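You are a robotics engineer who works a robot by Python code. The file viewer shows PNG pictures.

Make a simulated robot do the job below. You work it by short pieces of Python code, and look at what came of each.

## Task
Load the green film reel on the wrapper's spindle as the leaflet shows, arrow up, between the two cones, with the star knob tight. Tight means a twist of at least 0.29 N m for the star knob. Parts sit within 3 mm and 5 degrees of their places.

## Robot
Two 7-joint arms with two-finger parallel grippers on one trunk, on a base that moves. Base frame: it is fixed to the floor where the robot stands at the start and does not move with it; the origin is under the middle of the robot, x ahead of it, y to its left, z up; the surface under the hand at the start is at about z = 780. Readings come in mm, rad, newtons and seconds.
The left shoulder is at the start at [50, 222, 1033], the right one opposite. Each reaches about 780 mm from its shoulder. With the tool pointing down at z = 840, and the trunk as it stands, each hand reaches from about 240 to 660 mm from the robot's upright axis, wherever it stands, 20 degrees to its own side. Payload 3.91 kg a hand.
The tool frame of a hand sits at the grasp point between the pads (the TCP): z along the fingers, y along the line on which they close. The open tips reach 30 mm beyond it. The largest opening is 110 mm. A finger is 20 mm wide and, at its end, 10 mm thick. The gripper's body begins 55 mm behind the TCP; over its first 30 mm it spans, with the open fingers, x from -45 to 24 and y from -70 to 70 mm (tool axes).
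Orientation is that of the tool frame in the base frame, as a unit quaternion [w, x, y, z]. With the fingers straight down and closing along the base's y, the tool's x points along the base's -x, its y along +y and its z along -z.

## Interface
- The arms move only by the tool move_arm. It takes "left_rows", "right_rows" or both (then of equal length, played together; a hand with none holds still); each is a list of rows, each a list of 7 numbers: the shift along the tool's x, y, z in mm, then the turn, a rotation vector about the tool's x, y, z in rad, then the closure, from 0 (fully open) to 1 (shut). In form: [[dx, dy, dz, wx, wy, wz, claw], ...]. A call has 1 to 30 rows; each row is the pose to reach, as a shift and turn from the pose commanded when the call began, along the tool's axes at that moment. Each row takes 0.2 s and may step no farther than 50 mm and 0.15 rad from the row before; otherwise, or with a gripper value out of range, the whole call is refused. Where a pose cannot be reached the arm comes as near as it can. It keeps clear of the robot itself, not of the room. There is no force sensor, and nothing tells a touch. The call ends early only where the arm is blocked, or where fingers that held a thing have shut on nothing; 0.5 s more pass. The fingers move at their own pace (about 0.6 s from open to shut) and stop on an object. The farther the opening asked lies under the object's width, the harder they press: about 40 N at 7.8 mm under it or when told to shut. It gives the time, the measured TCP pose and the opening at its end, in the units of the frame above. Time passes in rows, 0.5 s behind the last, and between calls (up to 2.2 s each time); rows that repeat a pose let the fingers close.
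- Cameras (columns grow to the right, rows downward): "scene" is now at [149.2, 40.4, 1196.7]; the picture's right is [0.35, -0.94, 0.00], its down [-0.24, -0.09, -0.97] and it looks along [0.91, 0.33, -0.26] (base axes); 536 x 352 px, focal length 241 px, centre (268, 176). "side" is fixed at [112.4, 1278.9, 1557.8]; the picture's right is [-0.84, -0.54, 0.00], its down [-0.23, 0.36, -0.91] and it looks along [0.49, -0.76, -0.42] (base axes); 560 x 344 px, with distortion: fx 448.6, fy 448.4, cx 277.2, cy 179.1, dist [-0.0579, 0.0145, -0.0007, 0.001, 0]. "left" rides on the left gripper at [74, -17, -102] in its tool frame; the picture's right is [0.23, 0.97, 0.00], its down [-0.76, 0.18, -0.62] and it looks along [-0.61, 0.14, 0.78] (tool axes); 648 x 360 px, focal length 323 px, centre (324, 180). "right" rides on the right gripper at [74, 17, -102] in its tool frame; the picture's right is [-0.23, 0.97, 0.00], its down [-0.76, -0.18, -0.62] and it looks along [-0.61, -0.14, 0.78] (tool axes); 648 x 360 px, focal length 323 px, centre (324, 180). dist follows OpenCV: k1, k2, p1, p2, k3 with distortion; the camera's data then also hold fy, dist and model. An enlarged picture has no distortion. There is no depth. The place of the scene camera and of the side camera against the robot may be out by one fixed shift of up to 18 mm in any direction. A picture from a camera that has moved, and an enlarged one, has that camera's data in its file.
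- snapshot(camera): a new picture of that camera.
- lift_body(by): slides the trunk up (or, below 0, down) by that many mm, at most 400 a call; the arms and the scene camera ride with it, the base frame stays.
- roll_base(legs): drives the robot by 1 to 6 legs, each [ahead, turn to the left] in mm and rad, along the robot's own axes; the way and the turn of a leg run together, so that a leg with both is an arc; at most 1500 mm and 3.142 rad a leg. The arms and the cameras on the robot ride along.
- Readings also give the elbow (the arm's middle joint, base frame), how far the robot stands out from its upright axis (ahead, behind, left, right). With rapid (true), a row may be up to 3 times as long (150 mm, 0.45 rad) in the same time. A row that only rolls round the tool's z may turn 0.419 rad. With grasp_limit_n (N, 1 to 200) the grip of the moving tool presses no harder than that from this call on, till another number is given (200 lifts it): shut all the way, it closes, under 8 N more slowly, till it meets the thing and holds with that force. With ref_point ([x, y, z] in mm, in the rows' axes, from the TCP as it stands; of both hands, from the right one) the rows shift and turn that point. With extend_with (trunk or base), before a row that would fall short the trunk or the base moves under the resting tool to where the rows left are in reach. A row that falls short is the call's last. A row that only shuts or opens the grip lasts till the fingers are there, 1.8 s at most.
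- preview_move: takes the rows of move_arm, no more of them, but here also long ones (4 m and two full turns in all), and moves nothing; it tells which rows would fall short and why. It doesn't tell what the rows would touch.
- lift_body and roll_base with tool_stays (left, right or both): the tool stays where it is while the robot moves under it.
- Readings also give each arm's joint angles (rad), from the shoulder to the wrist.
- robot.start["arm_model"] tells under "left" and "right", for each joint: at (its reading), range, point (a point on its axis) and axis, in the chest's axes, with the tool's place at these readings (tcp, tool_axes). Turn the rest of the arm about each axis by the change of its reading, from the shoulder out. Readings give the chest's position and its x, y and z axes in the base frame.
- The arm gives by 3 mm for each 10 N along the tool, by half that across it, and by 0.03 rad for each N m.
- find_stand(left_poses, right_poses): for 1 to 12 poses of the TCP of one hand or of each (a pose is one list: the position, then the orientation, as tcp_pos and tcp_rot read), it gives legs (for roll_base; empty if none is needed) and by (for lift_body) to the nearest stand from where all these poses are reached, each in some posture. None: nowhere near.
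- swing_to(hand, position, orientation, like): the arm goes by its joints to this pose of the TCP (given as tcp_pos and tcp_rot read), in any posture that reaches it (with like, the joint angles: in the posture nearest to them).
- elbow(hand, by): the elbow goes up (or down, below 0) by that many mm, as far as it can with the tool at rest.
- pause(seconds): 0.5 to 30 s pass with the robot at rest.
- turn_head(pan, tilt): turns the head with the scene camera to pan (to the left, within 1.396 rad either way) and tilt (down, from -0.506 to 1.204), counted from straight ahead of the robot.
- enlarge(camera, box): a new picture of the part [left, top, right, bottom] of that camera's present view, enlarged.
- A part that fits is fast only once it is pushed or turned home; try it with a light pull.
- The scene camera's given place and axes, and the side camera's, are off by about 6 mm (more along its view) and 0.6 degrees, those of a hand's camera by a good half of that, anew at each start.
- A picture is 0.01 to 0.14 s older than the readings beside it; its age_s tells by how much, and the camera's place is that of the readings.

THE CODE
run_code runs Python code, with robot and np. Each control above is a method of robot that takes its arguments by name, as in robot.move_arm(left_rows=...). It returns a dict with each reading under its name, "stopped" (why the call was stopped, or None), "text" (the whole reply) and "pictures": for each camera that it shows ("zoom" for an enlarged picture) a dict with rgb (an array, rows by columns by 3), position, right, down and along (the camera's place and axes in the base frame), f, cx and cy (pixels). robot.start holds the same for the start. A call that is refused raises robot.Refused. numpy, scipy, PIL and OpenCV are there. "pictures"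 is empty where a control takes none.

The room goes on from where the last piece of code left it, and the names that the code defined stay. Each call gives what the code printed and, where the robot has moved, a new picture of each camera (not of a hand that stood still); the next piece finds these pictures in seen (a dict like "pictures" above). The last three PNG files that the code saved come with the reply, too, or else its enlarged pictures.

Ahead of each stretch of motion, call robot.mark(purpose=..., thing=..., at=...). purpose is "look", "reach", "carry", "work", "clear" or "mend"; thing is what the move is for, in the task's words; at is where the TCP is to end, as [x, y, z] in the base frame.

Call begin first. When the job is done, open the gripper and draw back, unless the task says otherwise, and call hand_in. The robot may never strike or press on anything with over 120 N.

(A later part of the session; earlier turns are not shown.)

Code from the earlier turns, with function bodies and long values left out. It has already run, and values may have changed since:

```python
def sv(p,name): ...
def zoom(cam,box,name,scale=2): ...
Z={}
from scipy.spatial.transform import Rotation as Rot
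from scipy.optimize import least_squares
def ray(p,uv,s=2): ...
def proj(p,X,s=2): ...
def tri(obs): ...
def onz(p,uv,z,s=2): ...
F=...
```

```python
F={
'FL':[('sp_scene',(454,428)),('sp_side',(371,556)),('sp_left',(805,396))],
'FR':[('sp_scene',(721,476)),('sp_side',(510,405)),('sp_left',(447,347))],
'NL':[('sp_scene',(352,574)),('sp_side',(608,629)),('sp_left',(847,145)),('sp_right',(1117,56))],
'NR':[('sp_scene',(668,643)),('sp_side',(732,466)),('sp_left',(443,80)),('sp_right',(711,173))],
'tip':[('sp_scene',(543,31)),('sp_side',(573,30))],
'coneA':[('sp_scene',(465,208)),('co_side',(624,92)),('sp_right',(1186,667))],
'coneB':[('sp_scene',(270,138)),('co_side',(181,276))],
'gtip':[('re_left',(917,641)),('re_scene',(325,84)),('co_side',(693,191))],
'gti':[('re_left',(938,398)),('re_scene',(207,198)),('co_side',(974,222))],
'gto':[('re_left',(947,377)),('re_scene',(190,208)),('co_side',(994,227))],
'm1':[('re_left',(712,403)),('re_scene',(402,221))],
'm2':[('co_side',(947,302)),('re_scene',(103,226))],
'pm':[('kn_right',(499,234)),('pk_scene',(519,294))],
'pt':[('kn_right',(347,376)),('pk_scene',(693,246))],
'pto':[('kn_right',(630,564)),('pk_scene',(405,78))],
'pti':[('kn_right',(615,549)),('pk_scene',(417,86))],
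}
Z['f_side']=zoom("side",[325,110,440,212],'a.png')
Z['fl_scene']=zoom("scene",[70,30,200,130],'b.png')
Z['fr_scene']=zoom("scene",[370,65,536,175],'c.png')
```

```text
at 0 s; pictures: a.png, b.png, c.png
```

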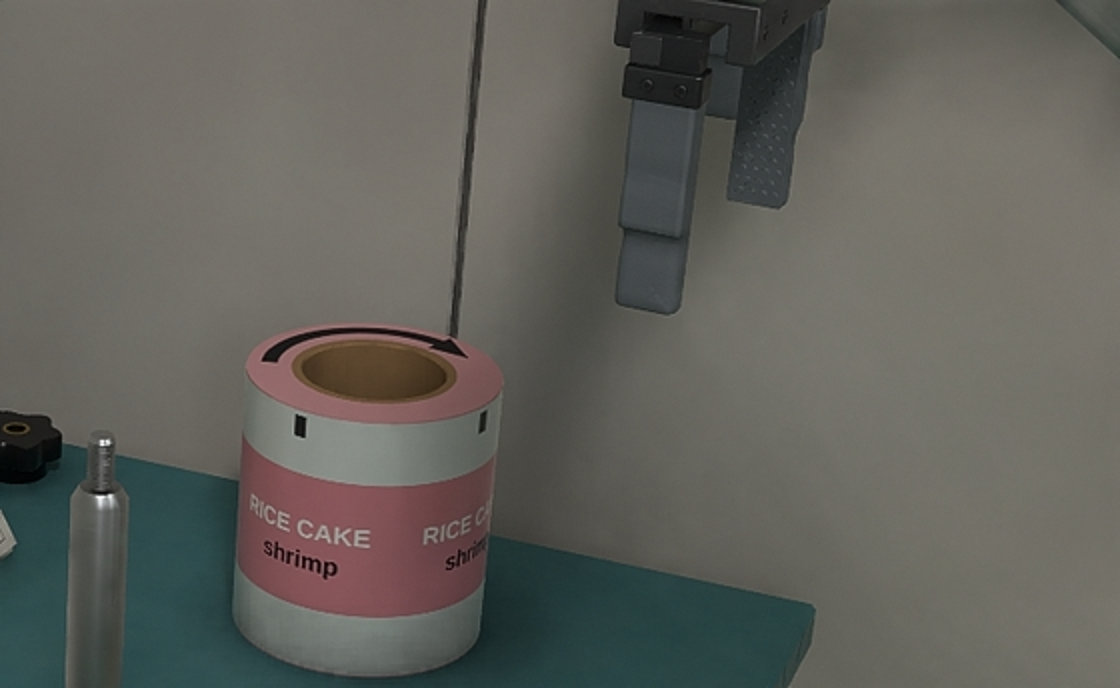

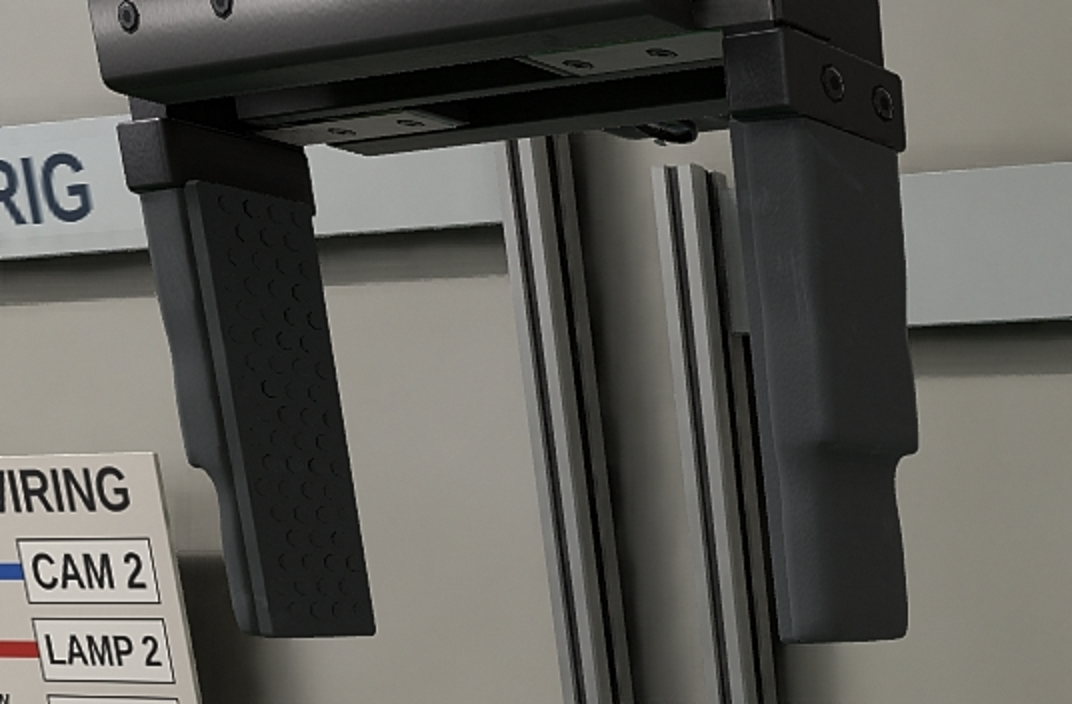

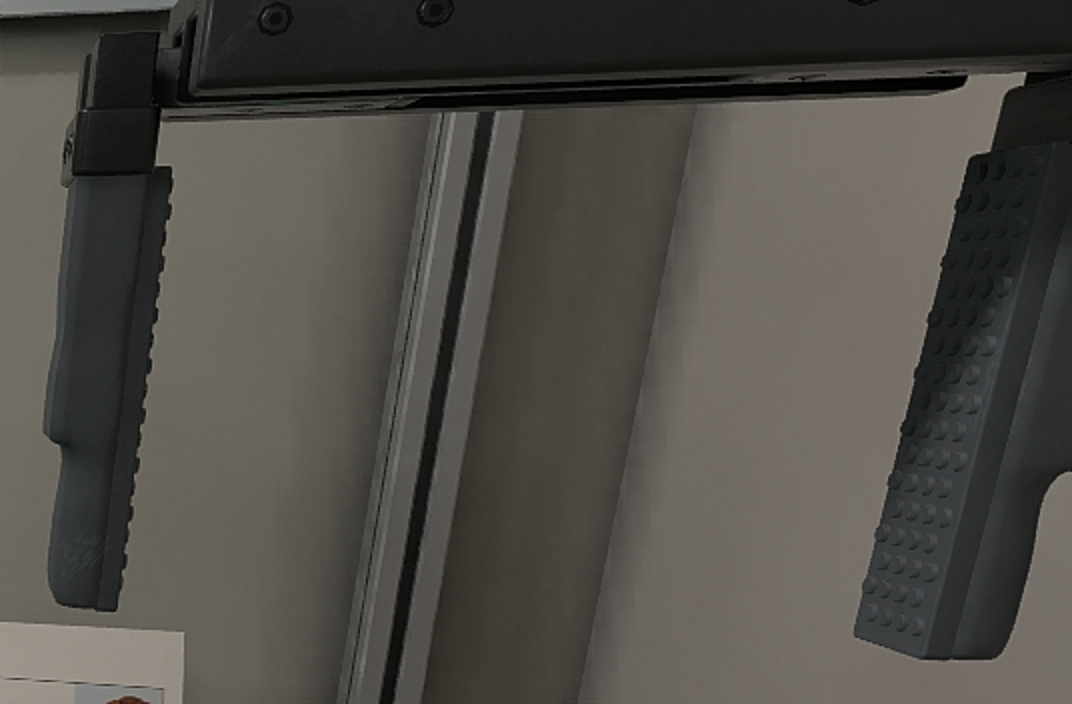

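```python
def Rq(q): return Rot.from_quat([q[1],q[2],q[3],q[0]]).as_matrix()
def qR(R):
    q=Rot.from_matrix(R).as_quat(); return [float(q[3]),float(q[0]),float(q[1]),float(q[2])]
S=robot.start
def toolpt(st,h,v): return np.array(st[h+'_tcp_pos'])+Rq(st[h+'_tcp_rot'])@np.array(v,float)
F['pt'].append(('f_side',(469,359))); F['pm'].append(('f_side',(483,421))); F['tip'].append(('f_side',(102,435)))
F['pto'].append(('f_side',(261,361))); F['pti'].append(('f_side',(277,362)))
K=[('fl_scene',(272,637),toolpt(S,'left',[10,55,30])),('fl_scene',(376,634),toolpt(S,'left',[-10,55,30])),('fl_scene',(780,642),toolpt(S,'left',[10,-55,30])),
('fr_scene',(117,611),toolpt(S,'right',[10,55,30])),('fr_scene',(853,635),toolpt(S,'right',[-10,-55,30])),('fr_scene',(924,659),toolpt(S,'right',[10,-55,30])),
('f_side',(726,202),toolpt(S,'left',[-10,-55,30])),('f_side',(785,210),toolpt(S,'left',[10,-55,30])),
('re_left',(1046,36),toolpt(S,'left',[10,55,30])),('re_left',(943,220),toolpt(S,'left',[-10,55,30])),('sp_left',(337,195),toolpt(S,'left',[-10,-55,30])),
('sp_right',(564,291),toolpt(S,'right',[10,55,30])),('sp_right',(564,440),toolpt(S,'right',[-10,55,30])),('kn_right',(35,204),toolpt(S,'right',[10,-55,30])),('kn_right',(117,355),toolpt(S,'right',[-10,-55,30]))]
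for a,uv,X in K: print(a,uv,proj(Z[a],X),'mm/px',np.linalg.norm(X-Z[a]['position'])/Z[a]['f']/2)
cams=['scene','side','left','right']
def corr(p,c):
    R=np.stack([p['right'],p['down'],p['along']],1)
    U,_,Vt=np.linalg.svd(R);R=U@Vt
    R2=R@Rot.from_rotvec(c[3:6]).as_matrix()
    q=dict(p);q['position']=np.array(p['position'])+R@c[:3];q['right'],q['down'],q['along']=R2.T
    return q
names=list(F)
X0=np.array([tri([(Z[a],uv) for a,uv in F[k]])[0] for k in names])
def res(x):
    C={c:x[6*i:6*i+6] for i,c in enumerate(cams)}
    P={a:corr(Z[a],C[a.split('_')[1]]) for a in Z}
    X=x[24:].reshape(-1,3);r=[]
    for k,Xk in zip(names,X):
        for a,uv in F[k]: r+=list((proj(P[a],Xk)-uv)/1.5)
    for a,uv,Xk in K:
        mmpx=np.linalg.norm(Xk-Z[a]['position'])/Z[a]['f']/2
        r+=list((proj(P[a],Xk)-uv)*mmpx/0.9)
    for c in cams:
        r+=list(C[c][:3]/(12 if c in('scene','side') else 3))+list(C[c][3:]/(0.008 if c in('scene','side') else 0.005))
    r+=list((X[:4,2]-X[:4,2].mean())/0.3)
    r+=list((X[:4,:2].mean(0)-X[4,:2])/0.5)
    return np.array(r)
sol=least_squares(res,np.r_[np.zeros(24),X0.ravel()],x_scale='jac')
CC={c:sol.x[6*i:6*i+6] for i,c in enumerate(cams)}
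for c in cams: print(c,CC[c][:3],np.degrees(CC[c][3:]))
cov=np.linalg.inv(sol.jac.T@sol.jac);sd=np.sqrt(np.diag(cov))[24:].reshape(-1,3)
for k,X,s in zip(names,sol.x[24:].reshape(-1,3),sd): print(k,X,s)
print(sol.cost,len(sol.fun),np.abs(sol.fun).max())
```

```text
fl_scene (272, 637) [360.94 615.61] mm/px 0.21758856661121287
fl_scene (376, 634) [460.46 613.12] mm/px 0.22491746762989256
fl_scene (780, 642) [865.5  619.77] mm/px 0.1705022319471765
fr_scene (117, 611) [211.3  595.54] mm/px 0.20134439830129808
fr_scene (853, 635) [948.68 618.92] mm/px 0.2352077134080688
fr_scene (924, 659) [1025.96  643.94] mm/px 0.22374638107515485
f_side (726, 202) [757.94 172.28] mm/px 0.38411001181055227
f_side (785, 210) [812.5  182.32] mm/px 0.3825477859100897
re_left (1046, 36) [978.94  43.18] mm/px 0.08707859718417503
re_left (943, 220) [876.02 234.91] mm/px 0.09185430640240674
sp_left (337, 195) [303.05 215.4 ] mm/px 0.10294085740140514
sp_right (564, 291) [560.45 302.21] mm/px 0.12902114751621913
sp_right (564, 440) [560.48 450.59] mm/px 0.13712257193865213
kn_right (35, 204) [ 54.17 209.55] mm/px 0.10843525030751051
kn_right (117, 355) [137.7  365.19] mm/px 0.11425027696230797
scene [13.25 -0.01  0.34] [0.66 0.34 0.08]
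side [  7.73 -11.78   5.81] [-0.02  0.23  0.15]
left [-4.73  0.87  2.96] [-0.02  0.18 -0.08]
right [-0.08  0.29  2.23] [-0.17  0.36  0.15]
FL [693.16 310.31 791.01] [1.78 1.23 2.02]
FR [702.56 162.72 791.07] [1.77 0.88 2.01]
NL [575.58 302.85 791.12] [1.32 1.07 1.99]
NR [584.94 154.76 791.12] [1.32 0.7  1.98]
tip [ 639.34  232.62 1039.31] [1.42 0.87 0.99]
coneA [880.24 395.34 826.61] [2.65 1.78 2.3 ]
coneB [946.4  598.72 826.38] [3.36 2.6  2.66]
gtip [709.64 554.56 928.87] [2.03 2.09 1.72]
gti [612.11 515.36 929.19] [1.58 1.8  1.56]
gto [604.11 514.3  929.31] [1.54 1.78 1.55]
m1 [636.33 459.02 919.68] [1.81 1.68 1.76]
m2 [601.14 549.2  919.07] [1.61 1.99 1.62]
pm [ 598.82 -125.15  918.82] [1.49 0.82 1.51]
pt [ 629.12 -179.05  928.74] [1.78 1.1  1.61]
pto [ 722.93 -116.03  928.17] [2.16 0.95 1.7 ]
pti [ 714.75 -118.75  928.98] [2.12 0.94 1.69]
19.386298009145374 154 1.9959584582787888
at 0 s; pictures: none, as the robot has not moved
```

```python
import cv2
P={a:corr(Z[a],CC[a.split('_')[1]]) for a in Z}
S0={c:corr(S['pictures'][c],CC[c]) for c in cams}
print('table')
for c,uv in [('left',(640,70)),('left',(300,3)),('left',(533,210)),('right',(166,25)),('right',(283,238)),('scene',(455,262)),('scene',(200,207))]:
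    print(c,onz(S0[c],uv,780,1))
print(onz(P['f_side'],(815,604),780))
print('leaflet',onz(P['kn_right'],(712,560),782),onz(P['re_left'],(113,500),782))
for zz in(800,805,810,815): print('knob',onz(P['sp_side'],(488,23),zz))
print('knob base',onz(P['kn_right'],(535,638),780))
def circ(p,uvs,z):
    Q=np.array([onz(p,uv,z)[:2] for uv in uvs])
    s=least_squares(lambda x:np.linalg.norm(Q-x[:2],axis=1)-x[2],np.r_[Q.mean(0),30]);return s.x,np.abs(s.fun).max()
print('reel out',circ(P['co_side'],[(660,195),(850,87),(1031,190),(845,302),(700,128),(700,265),(990,260)],929))
print('reel in',circ(P['co_side'],[(741,190),(845,131),(949,188),(845,249)],929))
print('reel out',circ(P['re_left'],[(652,545),(830,673),(930,352),(720,418),(1080,570),(700,637)],929))
print('reel in',circ(P['re_left'],[(752,535),(900,432),(1015,503),(850,608)],929))
print('reel bot',circ(P['re_left'],[(591,235),(810,66),(680,103),(930,110),(610,170)],780))
print('reel bot',circ(P['re_scene'],[(143,590),(270,634),(400,609),(535,510)],780))
print('reel bot',circ(P['co_side'],[(684,550),(850,632),(1028,540),(750,613),(960,608)],780))
print('pink',circ(P['kn_right'],[(293,420),(520,252),(746,430),(530,603)],929))
Z['rb_side']=zoom("side",[340,20,560,344],'a.png')
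Z['cA_scene']=zoom("scene",[220,208,262,242],'b.png')
Z['cB_side']=zoom("side",[128,255,178,293],'c.png')
for k in ['cA_scene','cB_side']: print(Z[k]['f'])
```

```text
table
left [378.92 819.14 780.  ]
left [412.51 245.74 780.  ]
left [706.45 847.92 780.  ]
right [ 453.49 -285.3   780.  ]
right [ 924.61 -261.38  780.  ]
scene [ 922.72 -274.16  780.  ]
scene [1034.67  684.26  780.  ]
[ 452.18 -286.45  780.  ]
leaflet [ 869.12 -108.79  782.  ] [855.03 310.95 782.  ]
knob [ 929.99 -217.29  800.  ]
knob [ 924.65 -207.6   805.  ]
knob [ 919.3  -197.92  810.  ]
knob [ 913.96 -188.24  815.  ]
knob base [ 902.4  -201.54  780.  ]
reel out (array([663.57, 522.65,  68.76]), np.float64(1.3367310265501828))
reel in (array([663.79, 522.94,  38.01]), np.float64(0.25326078060405166))
reel out (array([663.36, 520.75,  68.19]), np.float64(0.934515405796617))
reel in (array([662.72, 521.63,  37.98]), np.float64(0.5154785235708843))
reel bot (array([662.96, 519.79,  66.58]), np.float64(0.25457851646923757))
reel bot (array([663.9 , 523.5 ,  69.04]), np.float64(0.2265607174014974))
reel bot (array([663.67, 521.92,  69.44]), np.float64(0.4675537431908765))
pink (array([ 665.43, -136.79,   67.87]), np.float64(0.21696888562767924))
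2493.3
3957.7
at 0 s; pictures: a.png, b.png, c.png
```

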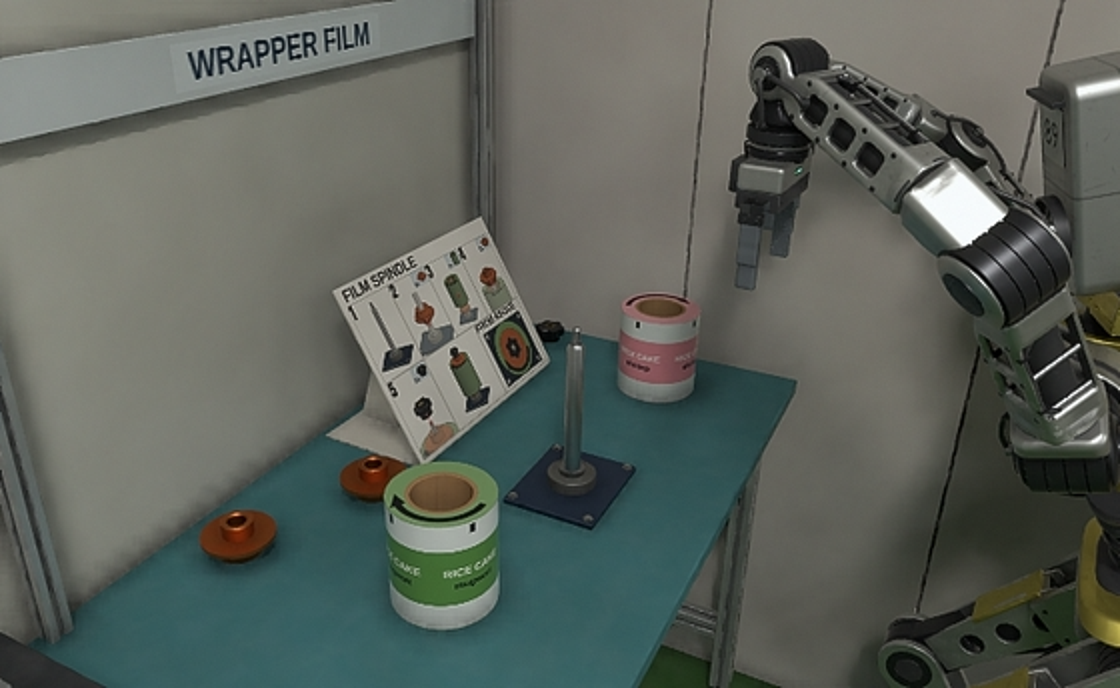

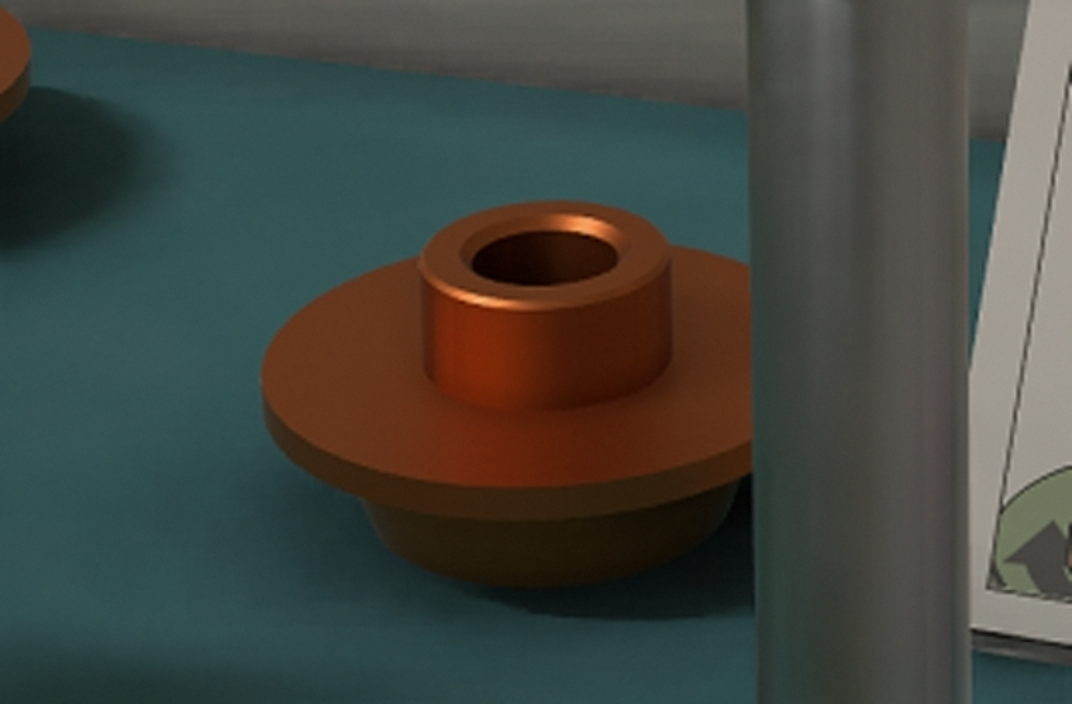

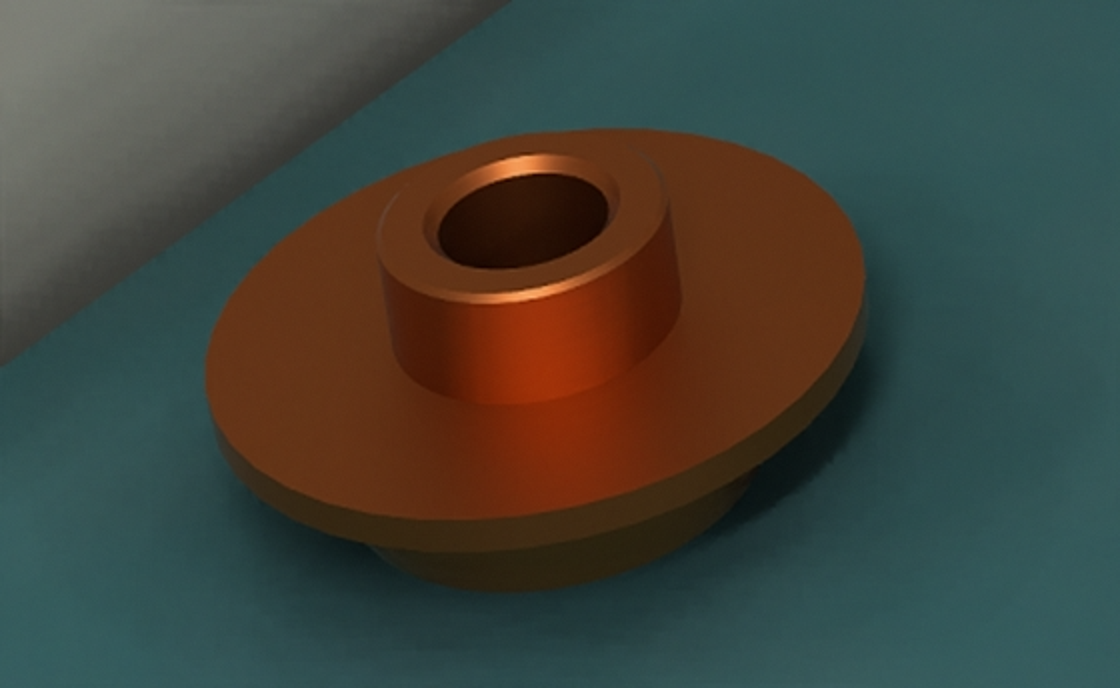

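```python
P={a:corr(Z[a],CC[a.split('_')[1]]) for a in Z}
def circ_z(p,uvs,c):
    def f(x):
        Q=np.array([onz(p,uv,x[0])[:2] for uv in uvs]);return np.linalg.norm(Q-c,axis=1)-x[1]
    s=least_squares(f,[810,30]);return s.x,round(np.abs(s.fun).max(),2)
p=P['cB_side']
h=circ(p,[(423,228),(530,154),(619,196),(520,272),(460,175),(590,163)],826.5);print(h)
h=circ(p,[(377,240),(500,305),(668,200),(600,279),(420,290),(650,157),(410,180)],825.8);print(h);c=h[0][:2]
print('bore',circ_z(p,[(439,235),(540,173),(608,208),(505,268)],c))
print('hub base',circ_z(p,[(394,350),(440,392),(510,404),(620,374),(682,300)],c))
print('fl top',circ_z(p,[(206,375),(300,490),(460,520),(700,456),(864,270),(780,160),(620,128),(300,232)],c))
print('fl bot',circ_z(p,[(225,450),(320,526),(470,552),(700,494),(850,370)],c))
print('taper bot',circ_z(p,[(420,576),(520,592),(650,565),(720,518)],c))
p=P['cA_scene']
h=circ(p,[(420,268),(545,201),(671,250),(540,309),(460,298),(630,291)],825.8);print(h);c=h[0][:2]
print('bore',circ_z(p,[(472,262),(545,231),(618,253),(545,286)],c))
print('hub base',circ_z(p,[(426,375),(470,403),(540,410),(630,392),(670,360)],c))
print('fl top',circ_z(p,[(262,375),(340,462),(520,488),(700,462),(340,288),(720,254)],c))
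print('fl bot',circ_z(p,[(275,440),(360,498),(520,520),(700,494)],c))
print('taper bot',circ_z(p,[(400,553),(470,582),(540,588),(640,574),(705,540)],c))
p=P['sp_scene'];c=np.array([639.3,232.6])
print('collar top',circ_z(p,[(509,483),(547,507),(586,483),(522,500),(575,499)],c))
print('boss top',circ_z(p,[(473,500),(547,545),(622,497),(500,533),(600,530)],c))
print('boss bot',circ_z(p,[(477,545),(547,577),(619,540),(505,567),(595,565)],c))
Z['tip_scene']=zoom("scene",[243,183,269,205],'a.png');P['tip_scene']=corr(Z['tip_scene'],CC['scene'])
Z['kn_side']=zoom("side",[290,165,324,188],'b.png');P['kn_side']=corr(Z['kn_side'],CC['side'])
print('leaf top',tri([(S0['scene'],(270*2,156*2)),(P['rb_side'],(333,290))]),tri([(S0['scene'],(397*2,163*2)),(P['rb_side'],(482,217))]))
print('leaf foot',onz(P['rb_side'],(327,436),781))
```

```text
(array([946.56, 599.26,  15.16]), np.float64(0.5671771429287098))
(array([946.11, 599.08,  22.11]), np.float64(0.4488856736335478))
bore (array([825.18,  12.47]), np.float64(0.34))
hub base (array([806.91,  21.87]), np.float64(0.24))
fl top (array([806.95,  49.41]), np.float64(1.17))
fl bot (array([800.89,  49.46]), np.float64(0.48))
taper bot (array([777.32,  30.34]), np.float64(0.36))
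(array([879.75, 393.51,  22.14]), np.float64(0.22912157372757846))
bore (array([824.93,  12.06]), np.float64(0.74))
hub base (array([806.72,  21.95]), np.float64(0.39))
fl top (array([806.23,  49.88]), np.float64(0.68))
fl bot (array([800.34,  49.63]), np.float64(0.32))
taper bot (array([777.84,  30.96]), np.float64(0.39))
collar top (array([813.5 ,  18.47]), np.float64(0.55))
boss top (array([806.7 ,  35.82]), np.float64(0.84))
boss bot (array([789.91,  36.21]), np.float64(0.86))
leaf top (array([ 997.09,  325.38, 1047.63]), [1.1, 1.1]) (array([1014.58, -102.74, 1044.05]), [1.6, 1.6])
leaf foot [1041.63  320.31  781.  ]
at 0 s; pictures: a.png, b.png
```

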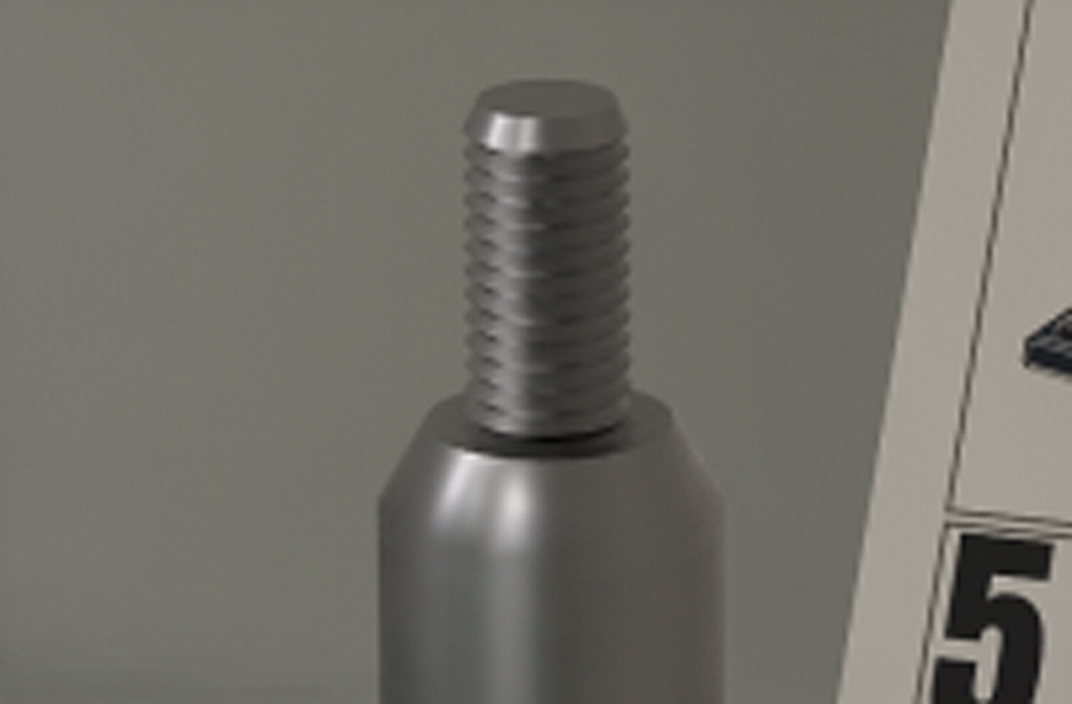

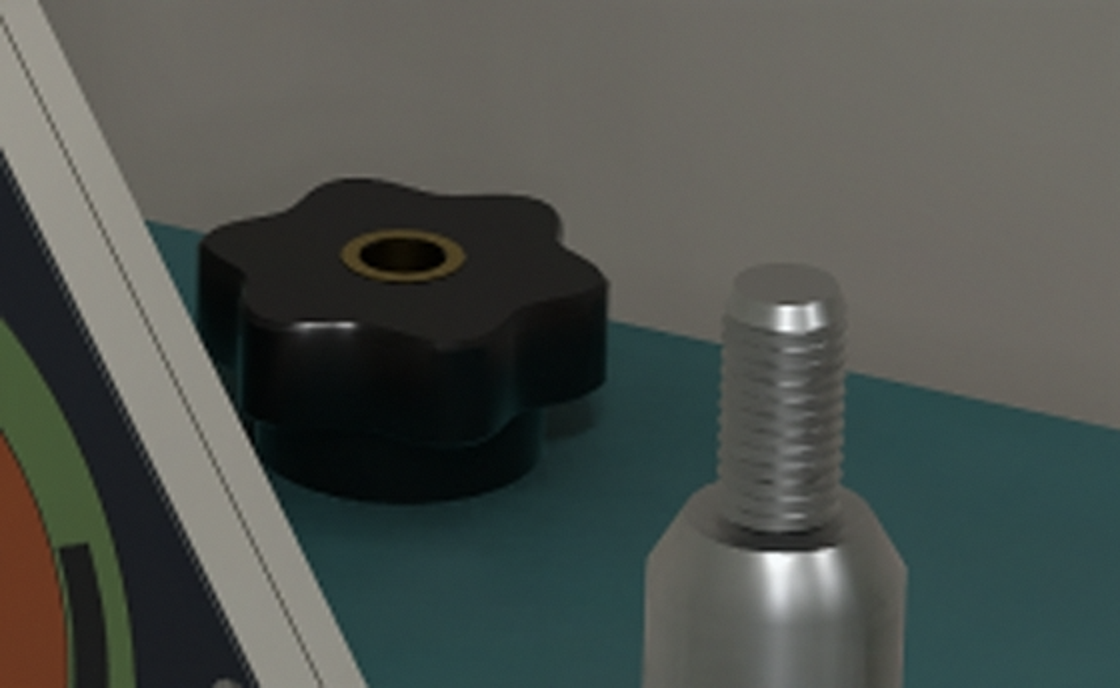

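```python
def Rtool(az,pitch,roll=0):
    """az: heading of the fingers (deg); pitch: below horizontal (90=down); camera (tool x) on the upper/far side when roll=0"""
    a,t=np.radians(az),np.radians(pitch)
    z=np.array([np.cos(a)*np.cos(t),np.sin(a)*np.cos(t),-np.sin(t)])
    x=np.array([np.cos(a)*np.sin(t),np.sin(a)*np.sin(t),np.cos(t)])
    R=np.stack([x,np.cross(z,x),z],1)
    return R@Rot.from_euler('z',roll,degrees=True).as_matrix()
dn=[0,0,1,0]
for nm,h,pos in [('A','left',[880,394,838]),('B','left',[946,599,838]),('K','right',[920,-200,825]),('K','left',[920,-200,825]),('sp','right',[639,233,1080]),('sp','left',[639,233,1220])]:
    try:
        r=robot.find_stand(**{h+'_poses':[pos+dn]});print(nm,h,r['text'])
    except Exception as e: print(nm,e)
o,d=ray(P['rb_side'],(905,665))
for y in(60,100,140): print('knee',o+d*(y-o[1])/d[1])
o,d=ray(P['rb_side'],(877,660));print('knee front',o+d*(100-o[1])/d[1])
o,d=ray(P['rb_side'],(1078,580));print('waist front',o+d*(60-o[1])/d[1])
o,d=ray(P['rb_side'],(690,615));print('crossbar',o+d*(-230-o[1])/d[1])
o,d=ray(P['rb_side'],(727,680));print('leg',o+d*(-230-o[1])/d[1])
p=P['kn_side']
print(circ(p,[(256,440),(300,485),(400,502),(490,488),(540,440)],778.5))
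z=zoom("left",[400,0,648,220],'a.png')
z=zoom("scene",[0,230,180,352],'b.png')
```

```text
A left legs: [[0.0, 0.785], [318.2, 0.0], [0.0, -1.309]]
by: 0.0
B left legs: [[0.0, 1.166], [571.2, 0.0], [0.0, -2.737]]
by: -200.0
K right legs: [[225.0, 0.0], [0.0, 1.047]]
by: 0.0
K left legs: [[225.0, 0.0], [0.0, -1.571]]
by: 0.0
sp right legs: [[0.0, 0.785], [318.2, 0.0], [0.0, -0.785]]
by: 100.0
sp left legs: [[225.0, 0.0]]
by: 100.0
knee [157.86  60.   535.43]
knee [156.32 100.   569.61]
knee [154.78 140.   603.78]
knee front [193.46 100.   559.78]
waist front [-12.97  60.   771.16]
crossbar [ 583.27 -230.    208.99]
leg [ 488.41 -230.     77.57]
(array([ 922.39, -204.53,   19.69]), np.float64(0.2785315454809414))
at 0 s; pictures: scene, side, a.png, b.png
```

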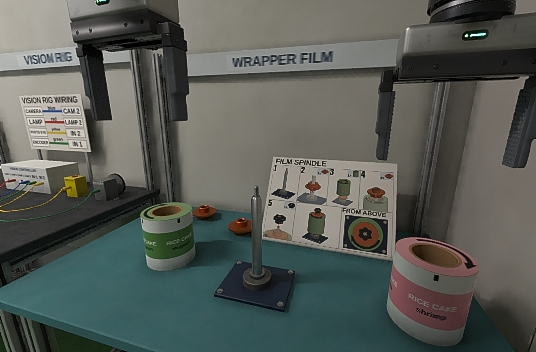

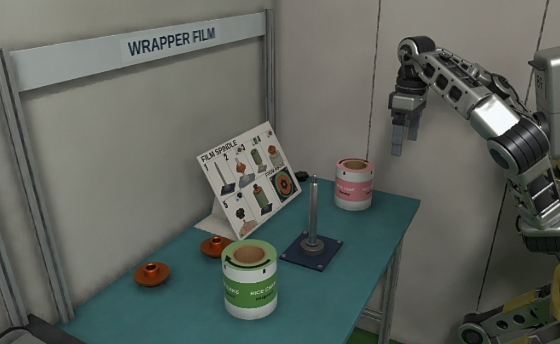

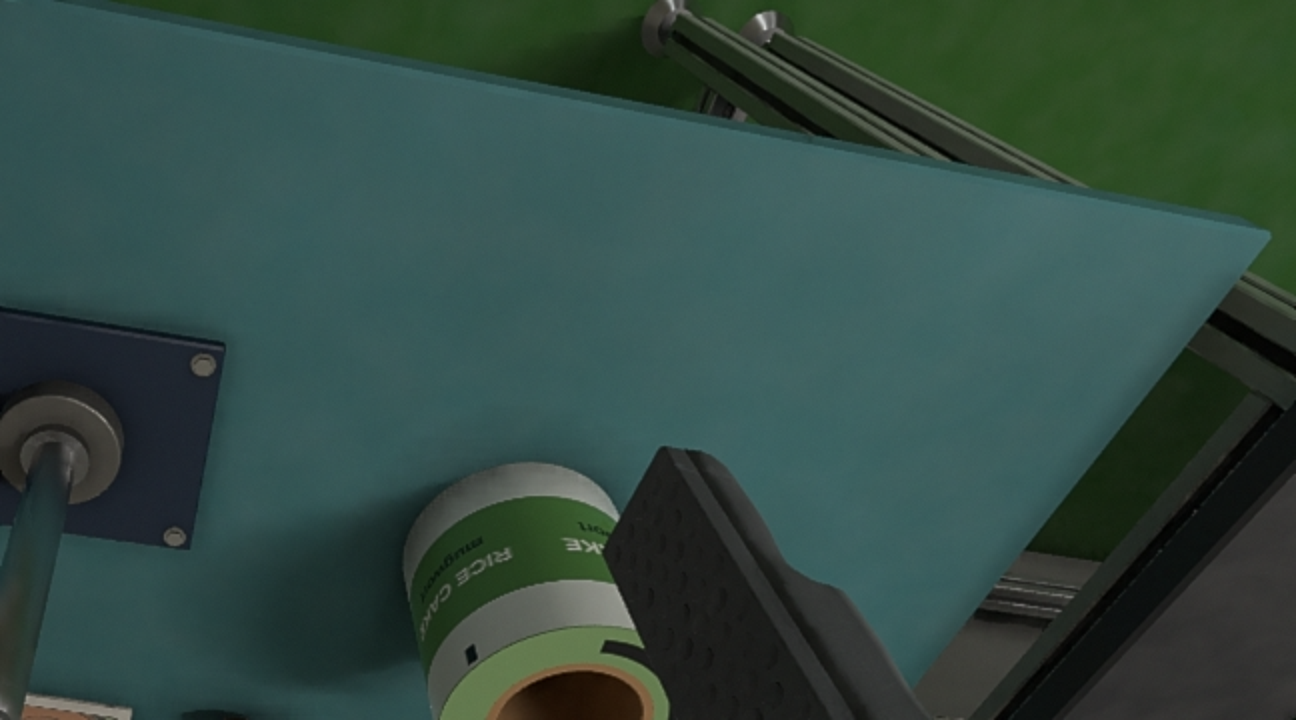

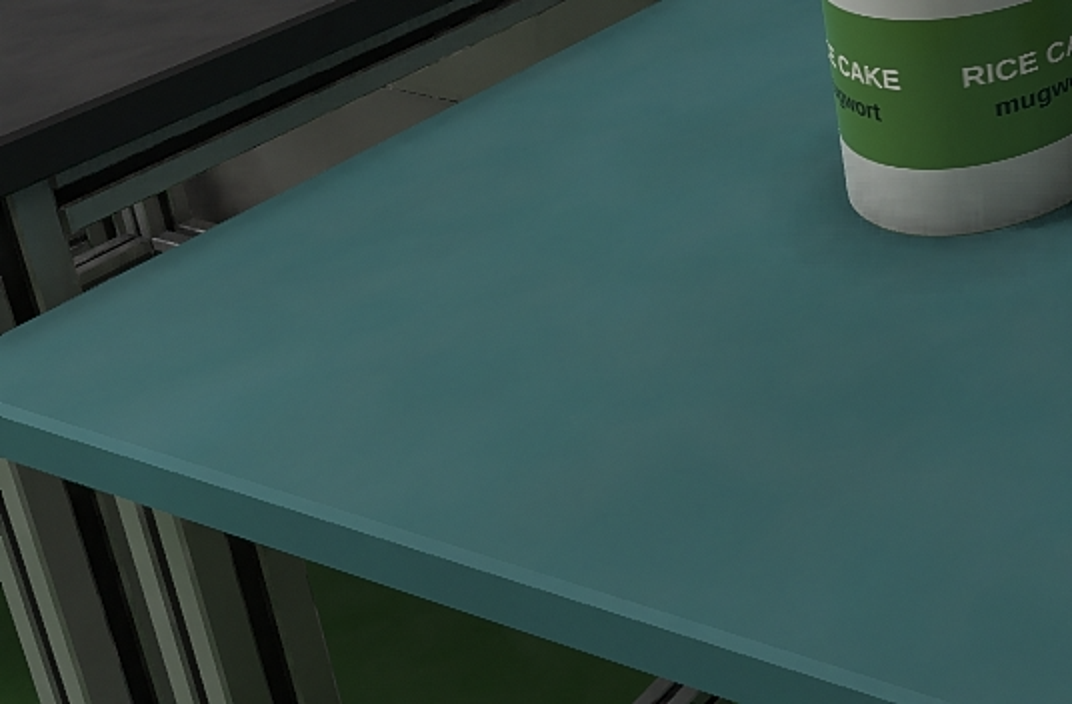

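```python
def vint(p1,uv1,p2,uv2,s1=2,s2=2):
    o1,d1=ray(p1,uv1,s1);o2,d2=ray(p2,uv2,s2)
    t=np.linalg.solve(np.stack([d1[:2],-d2[:2]],1),(o2-o1)[:2]);return o1+d1*t[0],o2+d2*t[1]
print('seam',vint(P['f_side'],(465,200),P['kn_right'],(130,260)))
print('post R',vint(S0['side'],(272,80),S0['scene'],(436,170),1,1))
print('post L',vint(S0['side'],(40,200),S0['scene'],(165,170),1,1))
print('leg L',onz(corr(zoom("left",[400,0,648,220],'a.png'),CC['left']),(665,25),0))
AM=S['arm_model']
def fk(h,q):
    m=AM[h];R=np.eye(3);t=np.zeros(3);pts=[];axs=[]
    for i in range(7):
        p=np.array(m['point'][i]);a=np.array(m['axis'][i]);a=a/np.linalg.norm(a)
        pts.append(R@p+t);axs.append(R@a)
        th=q[i]-m['at'][i];Kx=np.array([[0,-a[2],a[1]],[a[2],0,-a[0]],[-a[1],a[0],0]])
        Ri=np.eye(3)+np.sin(th)*Kx+(1-np.cos(th))*Kx@Kx
        t=t+R@(p-Ri@p);R=R@Ri
    return R@np.array(m['tcp'])+t,R@np.array(m['tool_axes']).T,np.array(pts),np.array(axs)
LIM=np.array(AM['left']['range'])
def Rz(d): return Rot.from_euler('z',d,degrees=True).as_matrix()
def ik(h,stand,pos,R,q0,it=60,pull=0.0):
    Rb=Rz(stand[3]);pc=Rb.T@(np.array(pos,float)-stand[:3]);Rc=Rb.T@R;q=np.array(q0,float)
    for k in range(it):
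        p,Rt,pts,axs=fk(h,q)
        e=np.r_[(pc-p)/300,Rot.from_matrix(Rc@Rt.T).as_rotvec()]
        if np.linalg.norm(e)<1e-4 and (pull==0 or k>it-15): break
        J=np.r_[np.cross(axs,p-pts).T/300,axs.T]
        Ji=J.T@np.linalg.inv(J@J.T+1e-3*np.eye(6))
        dq=Ji@e
        if pull and k<it-15:
            u=(q-LIM.mean(1))/(np.diff(LIM,axis=1)[:,0]/2)
            dq+=(np.eye(7)-Ji@J)@(-pull*u**3)
        dq*=min(1,0.4/np.abs(dq).max())
        q=np.clip(q+dq,LIM[:,0],LIM[:,1])
    p,Rt,pts,axs=fk(h,q)
    err=np.linalg.norm(pc-p)+300*np.linalg.norm(Rot.from_matrix(Rc@Rt.T).as_rotvec())
    return q,err,Rb@pts[3]+stand[:3],Rb@pts[5]+stand[:3]
def marg(q): return np.minimum(q-LIM[:,0],LIM[:,1]-q).min()
rng=np.random.default_rng(0)
def sols(h,stand,pos,R,n=25,show=4):
    out=[]
    for i in range(n):
        q,e,el,w=ik(h,np.array(stand,float),pos,R,rng.uniform(LIM[:,0],LIM[:,1]),pull=0.3)
        if e<1 and not any(np.abs(q-o[0]).max()<0.4 for o in out): out.append((q,el,w))
    out.sort(key=lambda o:-marg(o[0]))
    for q,el,w in out[:show]: print('   ',q,'m %.2f'%marg(q),'elbow',el.round())
    if not out: print('    none')
    return out
for h in('left','right'):
    print(h,fk(h,np.zeros(7))[:2],np.linalg.norm(fk(h,np.r_[0,0,0,.035,0,0,0])[2][5]-AM[h]['point'][1]))
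st=[260,233,1133,0]
for nm,h,pos,R in [('A','left',[868,394,834],Rtool(-10,55)),('hoL','left',[640,270,1180],Rot.from_euler('x',-90,degrees=True).as_matrix()@Rtool(0,55)),
  ('hoR','right',[640,227,1180],Rot.from_euler('x',90,degrees=True).as_matrix()@Rtool(0,25)),
  ('spTop','right',[630,223,1090],Rtool(55,25)),('spBot','right',[630,223,843],Rtool(55,25)),
  ('B','left',[930,595,832],Rtool(10,45)),('Bput','left',[630,245,1060],Rtool(-55,45))]:
    print(nm);sols(h,st,pos,R)
```

```text
seam (array([ 696.27, -334.8 ,  958.7 ]), array([ 696.27, -334.8 ,  710.29]))
post R (array([1082.82, -232.06, 1166.39]), array([1082.82, -232.06, 1017.87]))
post L (array([ 987.62,  822.15, 1122.84]), array([987.62, 822.15, 956.06]))
leg L [442.36 783.19   0.  ]
left (array([  50.11,  222.12, -775.58]), array([[-1., -0.,  0.],
       [-0.,  1.,  0.],
       [-0.,  0., -1.]])) 586.186399871961
right (array([  50.  , -222.32, -775.6 ]), array([[-1.,  0., -0.],
       [ 0.,  1.,  0.],
       [ 0.,  0., -1.]])) 586.2088538250468
A
    [ 1.3   0.59 -1.63  1.39  0.91 -0.88 -2.27] m 0.74 elbow [ 558.  605. 1063.]
    [ 1.2   0.59 -1.46  1.39 -2.29  0.95  0.81] m 0.57 elbow [ 551.  605. 1040.]
hoL
    [-0.6   2.27  0.75  2.48 -0.52 -0.52  0.96] m 0.03 elbow [ 436.  675. 1291.]
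    [ 0.89  0.76 -0.6   2.48  0.84 -0.81 -0.98] m 0.03 elbow [ 494.  653. 1006.]
    [ 1.3   1.01 -1.06  2.48  0.61 -0.57 -0.55] m 0.03 elbow [ 480.  697. 1096.]
    [-0.39  2.48  0.5   2.48  2.39  0.68 -1.79] m 0.03 elbow [ 418.  630. 1349.]
hoR
    none
spTop
    [-0.67  2.48  0.81  2.45  0.21 -0.41 -1.16] m 0.06 elbow [ 472. -160. 1316.]
    [ 1.71  0.88 -1.55  2.45  0.85 -0.75 -2.13] m 0.06 elbow [ 513. -206. 1163.]
    [ 1.22  0.78 -1.04  2.45 -2.22  1.02  0.73] m 0.06 elbow [ 523. -187. 1067.]
    [-0.98  2.32  1.13  2.45 -2.5   0.53  1.4 ] m 0.06 elbow [ 494. -194. 1248.]
spBot
    [-0.21  0.04 -0.29  2.15  0.69 -1.04  2.4 ] m 0.36 elbow [267.   5. 838.]
    [ 0.93  0.81 -1.7   2.15 -0.21 -0.51 -1.91] m 0.36 elbow [ 484. -192. 1000.]
    [-0.06  0.39 -0.54  2.15 -2.48  0.79 -0.36] m 0.36 elbow [312. -92. 853.]
    [ 1.14  0.78 -1.94  2.15  2.75  0.56  1.53] m 0.11 elbow [ 512. -185. 1032.]
B
    [ 1.18  0.73 -1.45  1.04  0.82 -0.66 -2.31] m 0.69 elbow [ 528.  639. 1046.]
    [ 1.15  0.73 -1.38  1.04 -2.35  0.68  0.8 ] m 0.52 elbow [ 526.  638. 1039.]
    [ 1.1  -0.27  1.3   1.04  2.56  0.83 -0.79] m 0.13 elbow [ 573.  395. 1007.]
    [ 1.38 -0.27  1.84  1.04 -0.83 -0.65  2.05] m 0.13 elbow [ 595.  394. 1071.]
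Bput
    [ 1.24  0.61 -0.97  2.32  1.17 -1.41 -2.53] m 0.19 elbow [ 554.  611. 1061.]
    [ 1.67  0.74 -1.42  2.32  1.27 -1.06 -2.39] m 0.19 elbow [ 541.  642. 1160.]
    [ 1.6   0.73 -1.34  2.32 -1.88  1.12  0.73] m 0.19 elbow [ 545.  639. 1144.]
    [-0.73  2.54  0.96  2.32 -1.79  0.47  0.97] m 0.02 elbow [ 489.  609. 1315.]
at 0 s; pictures: a.png
```

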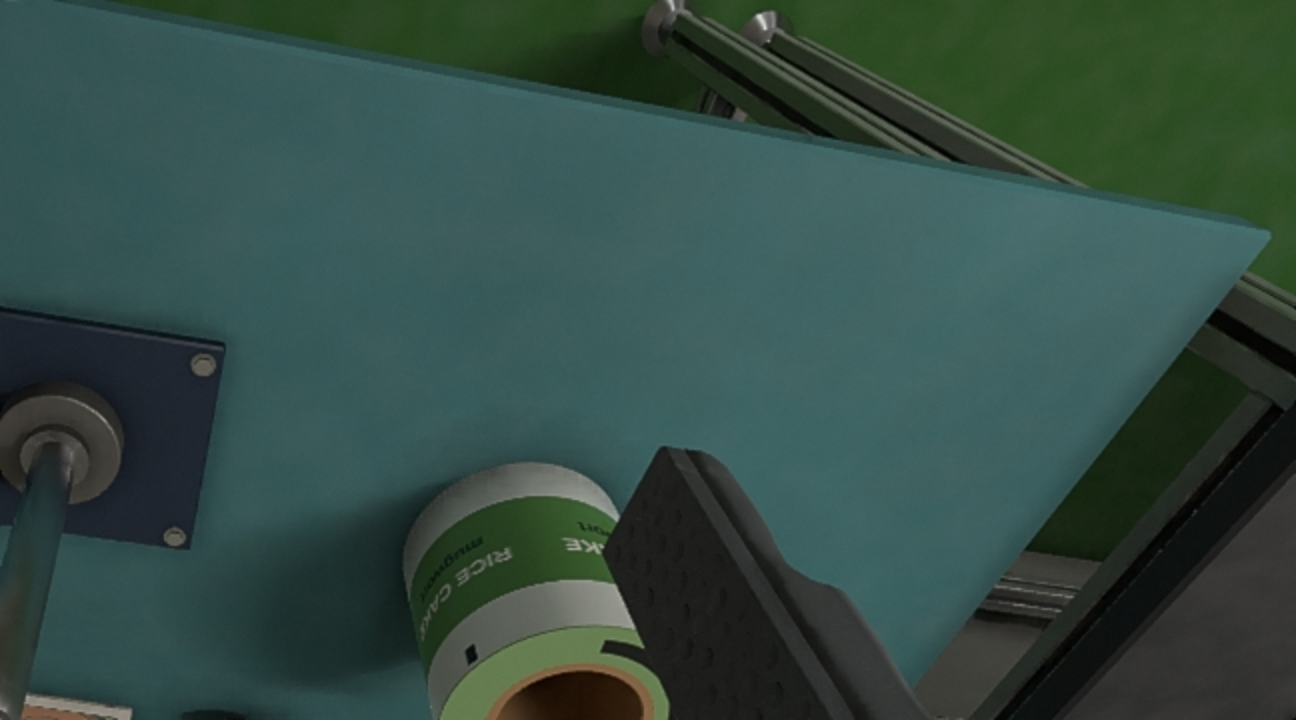

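```python
robot.mark(purpose="look",thing="floor between base, wall and table",at=S['left_tcp_pos'])
r=robot.turn_head(pan=0.0,tilt=1.1); print(r['text'])
```

```text
clock: 1.6
left_tcp_pos: [382.2, 279.3, 1219.9]
left_tcp_rot: [0.001, 0.0, 1.0, -0.001]
left_finger_gap: 109.8
left_joint angles: [-0.328, 2.56, 0.819, 1.21, 2.428, -2.011, 0.431]
left_elbow: [145.6, 375.1, 1269.3]
right_tcp_pos: [461.4, -63.0, 1176.3]
right_tcp_rot: [0.001, 0.001, 1.0, 0.001]
right_finger_gap: 109.9
right_joint angles: [2.316, 0.105, -1.728, 0.822, -0.951, 2.011, -2.342]
right_elbow: [271.0, -231.7, 1234.4]
trunk travel left (down, up): [-275.0, 207.0]
robot x, y, heading: [-2.4, -2.0, 0.001]
stands out: [509.0, 293.0, 446.0, 302.0]
chest position: [-0.7, -0.5, 1033.2]
chest axes: [[1.0, 0.0, 0.0], [0.0, 1.0, 0.0], [0.0, 0.0, 1.0]]
head pan, tilt: [-0.002, 1.1]
at 2 s; pictures: scene, side
```

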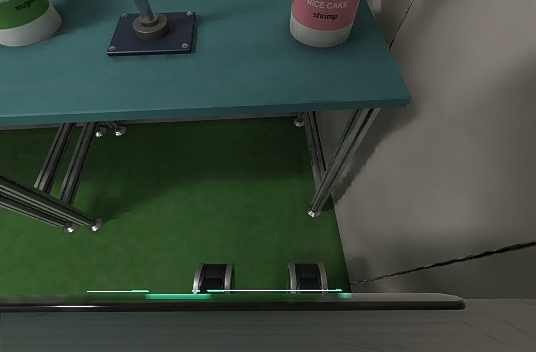

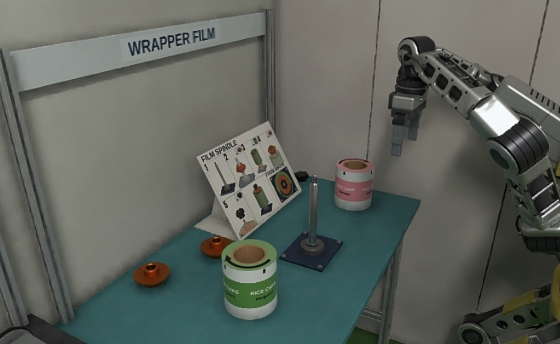

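```python
p=corr(seen['scene'],CC['scene']);print(p['position'],p['along'])
for nm,uv,z in [('wall',(350,285),0),('wall',(332,195),0),('legR',(313,213),0),('legL',(95,225),0),('limit',(260,293),0),('limit300',(260,293),300),('knee',(213,264),560),('knee',(192,285),560),('knee',(328,285),560),('corner',(410,97),779)]:
    print(nm,onz(p,uv,z,1))
z=zoom("scene",[150,200,400,330],'a.png')
z=zoom("side",[440,130,560,344],'b.png')
```

```text
[ 114.05  -13.35 1111.5 ] [ 0.46 -0.01 -0.89]
wall [ 176.67 -364.81    0.  ]
wall [ 588.38 -341.74    0.  ]
legR [ 494.48 -237.76    0.  ]
legL [439.21 791.71   0.  ]
limit [148.18  14.48   0.  ]
limit300 [138.97   6.97 300.  ]
knee [188.07 102.92 560.  ]
knee [146.71 142.52 560.  ]
knee [ 145.34 -141.64  560.  ]
corner [ 456.24 -285.05  779.  ]
at 2 s; pictures: a.png, b.png
```

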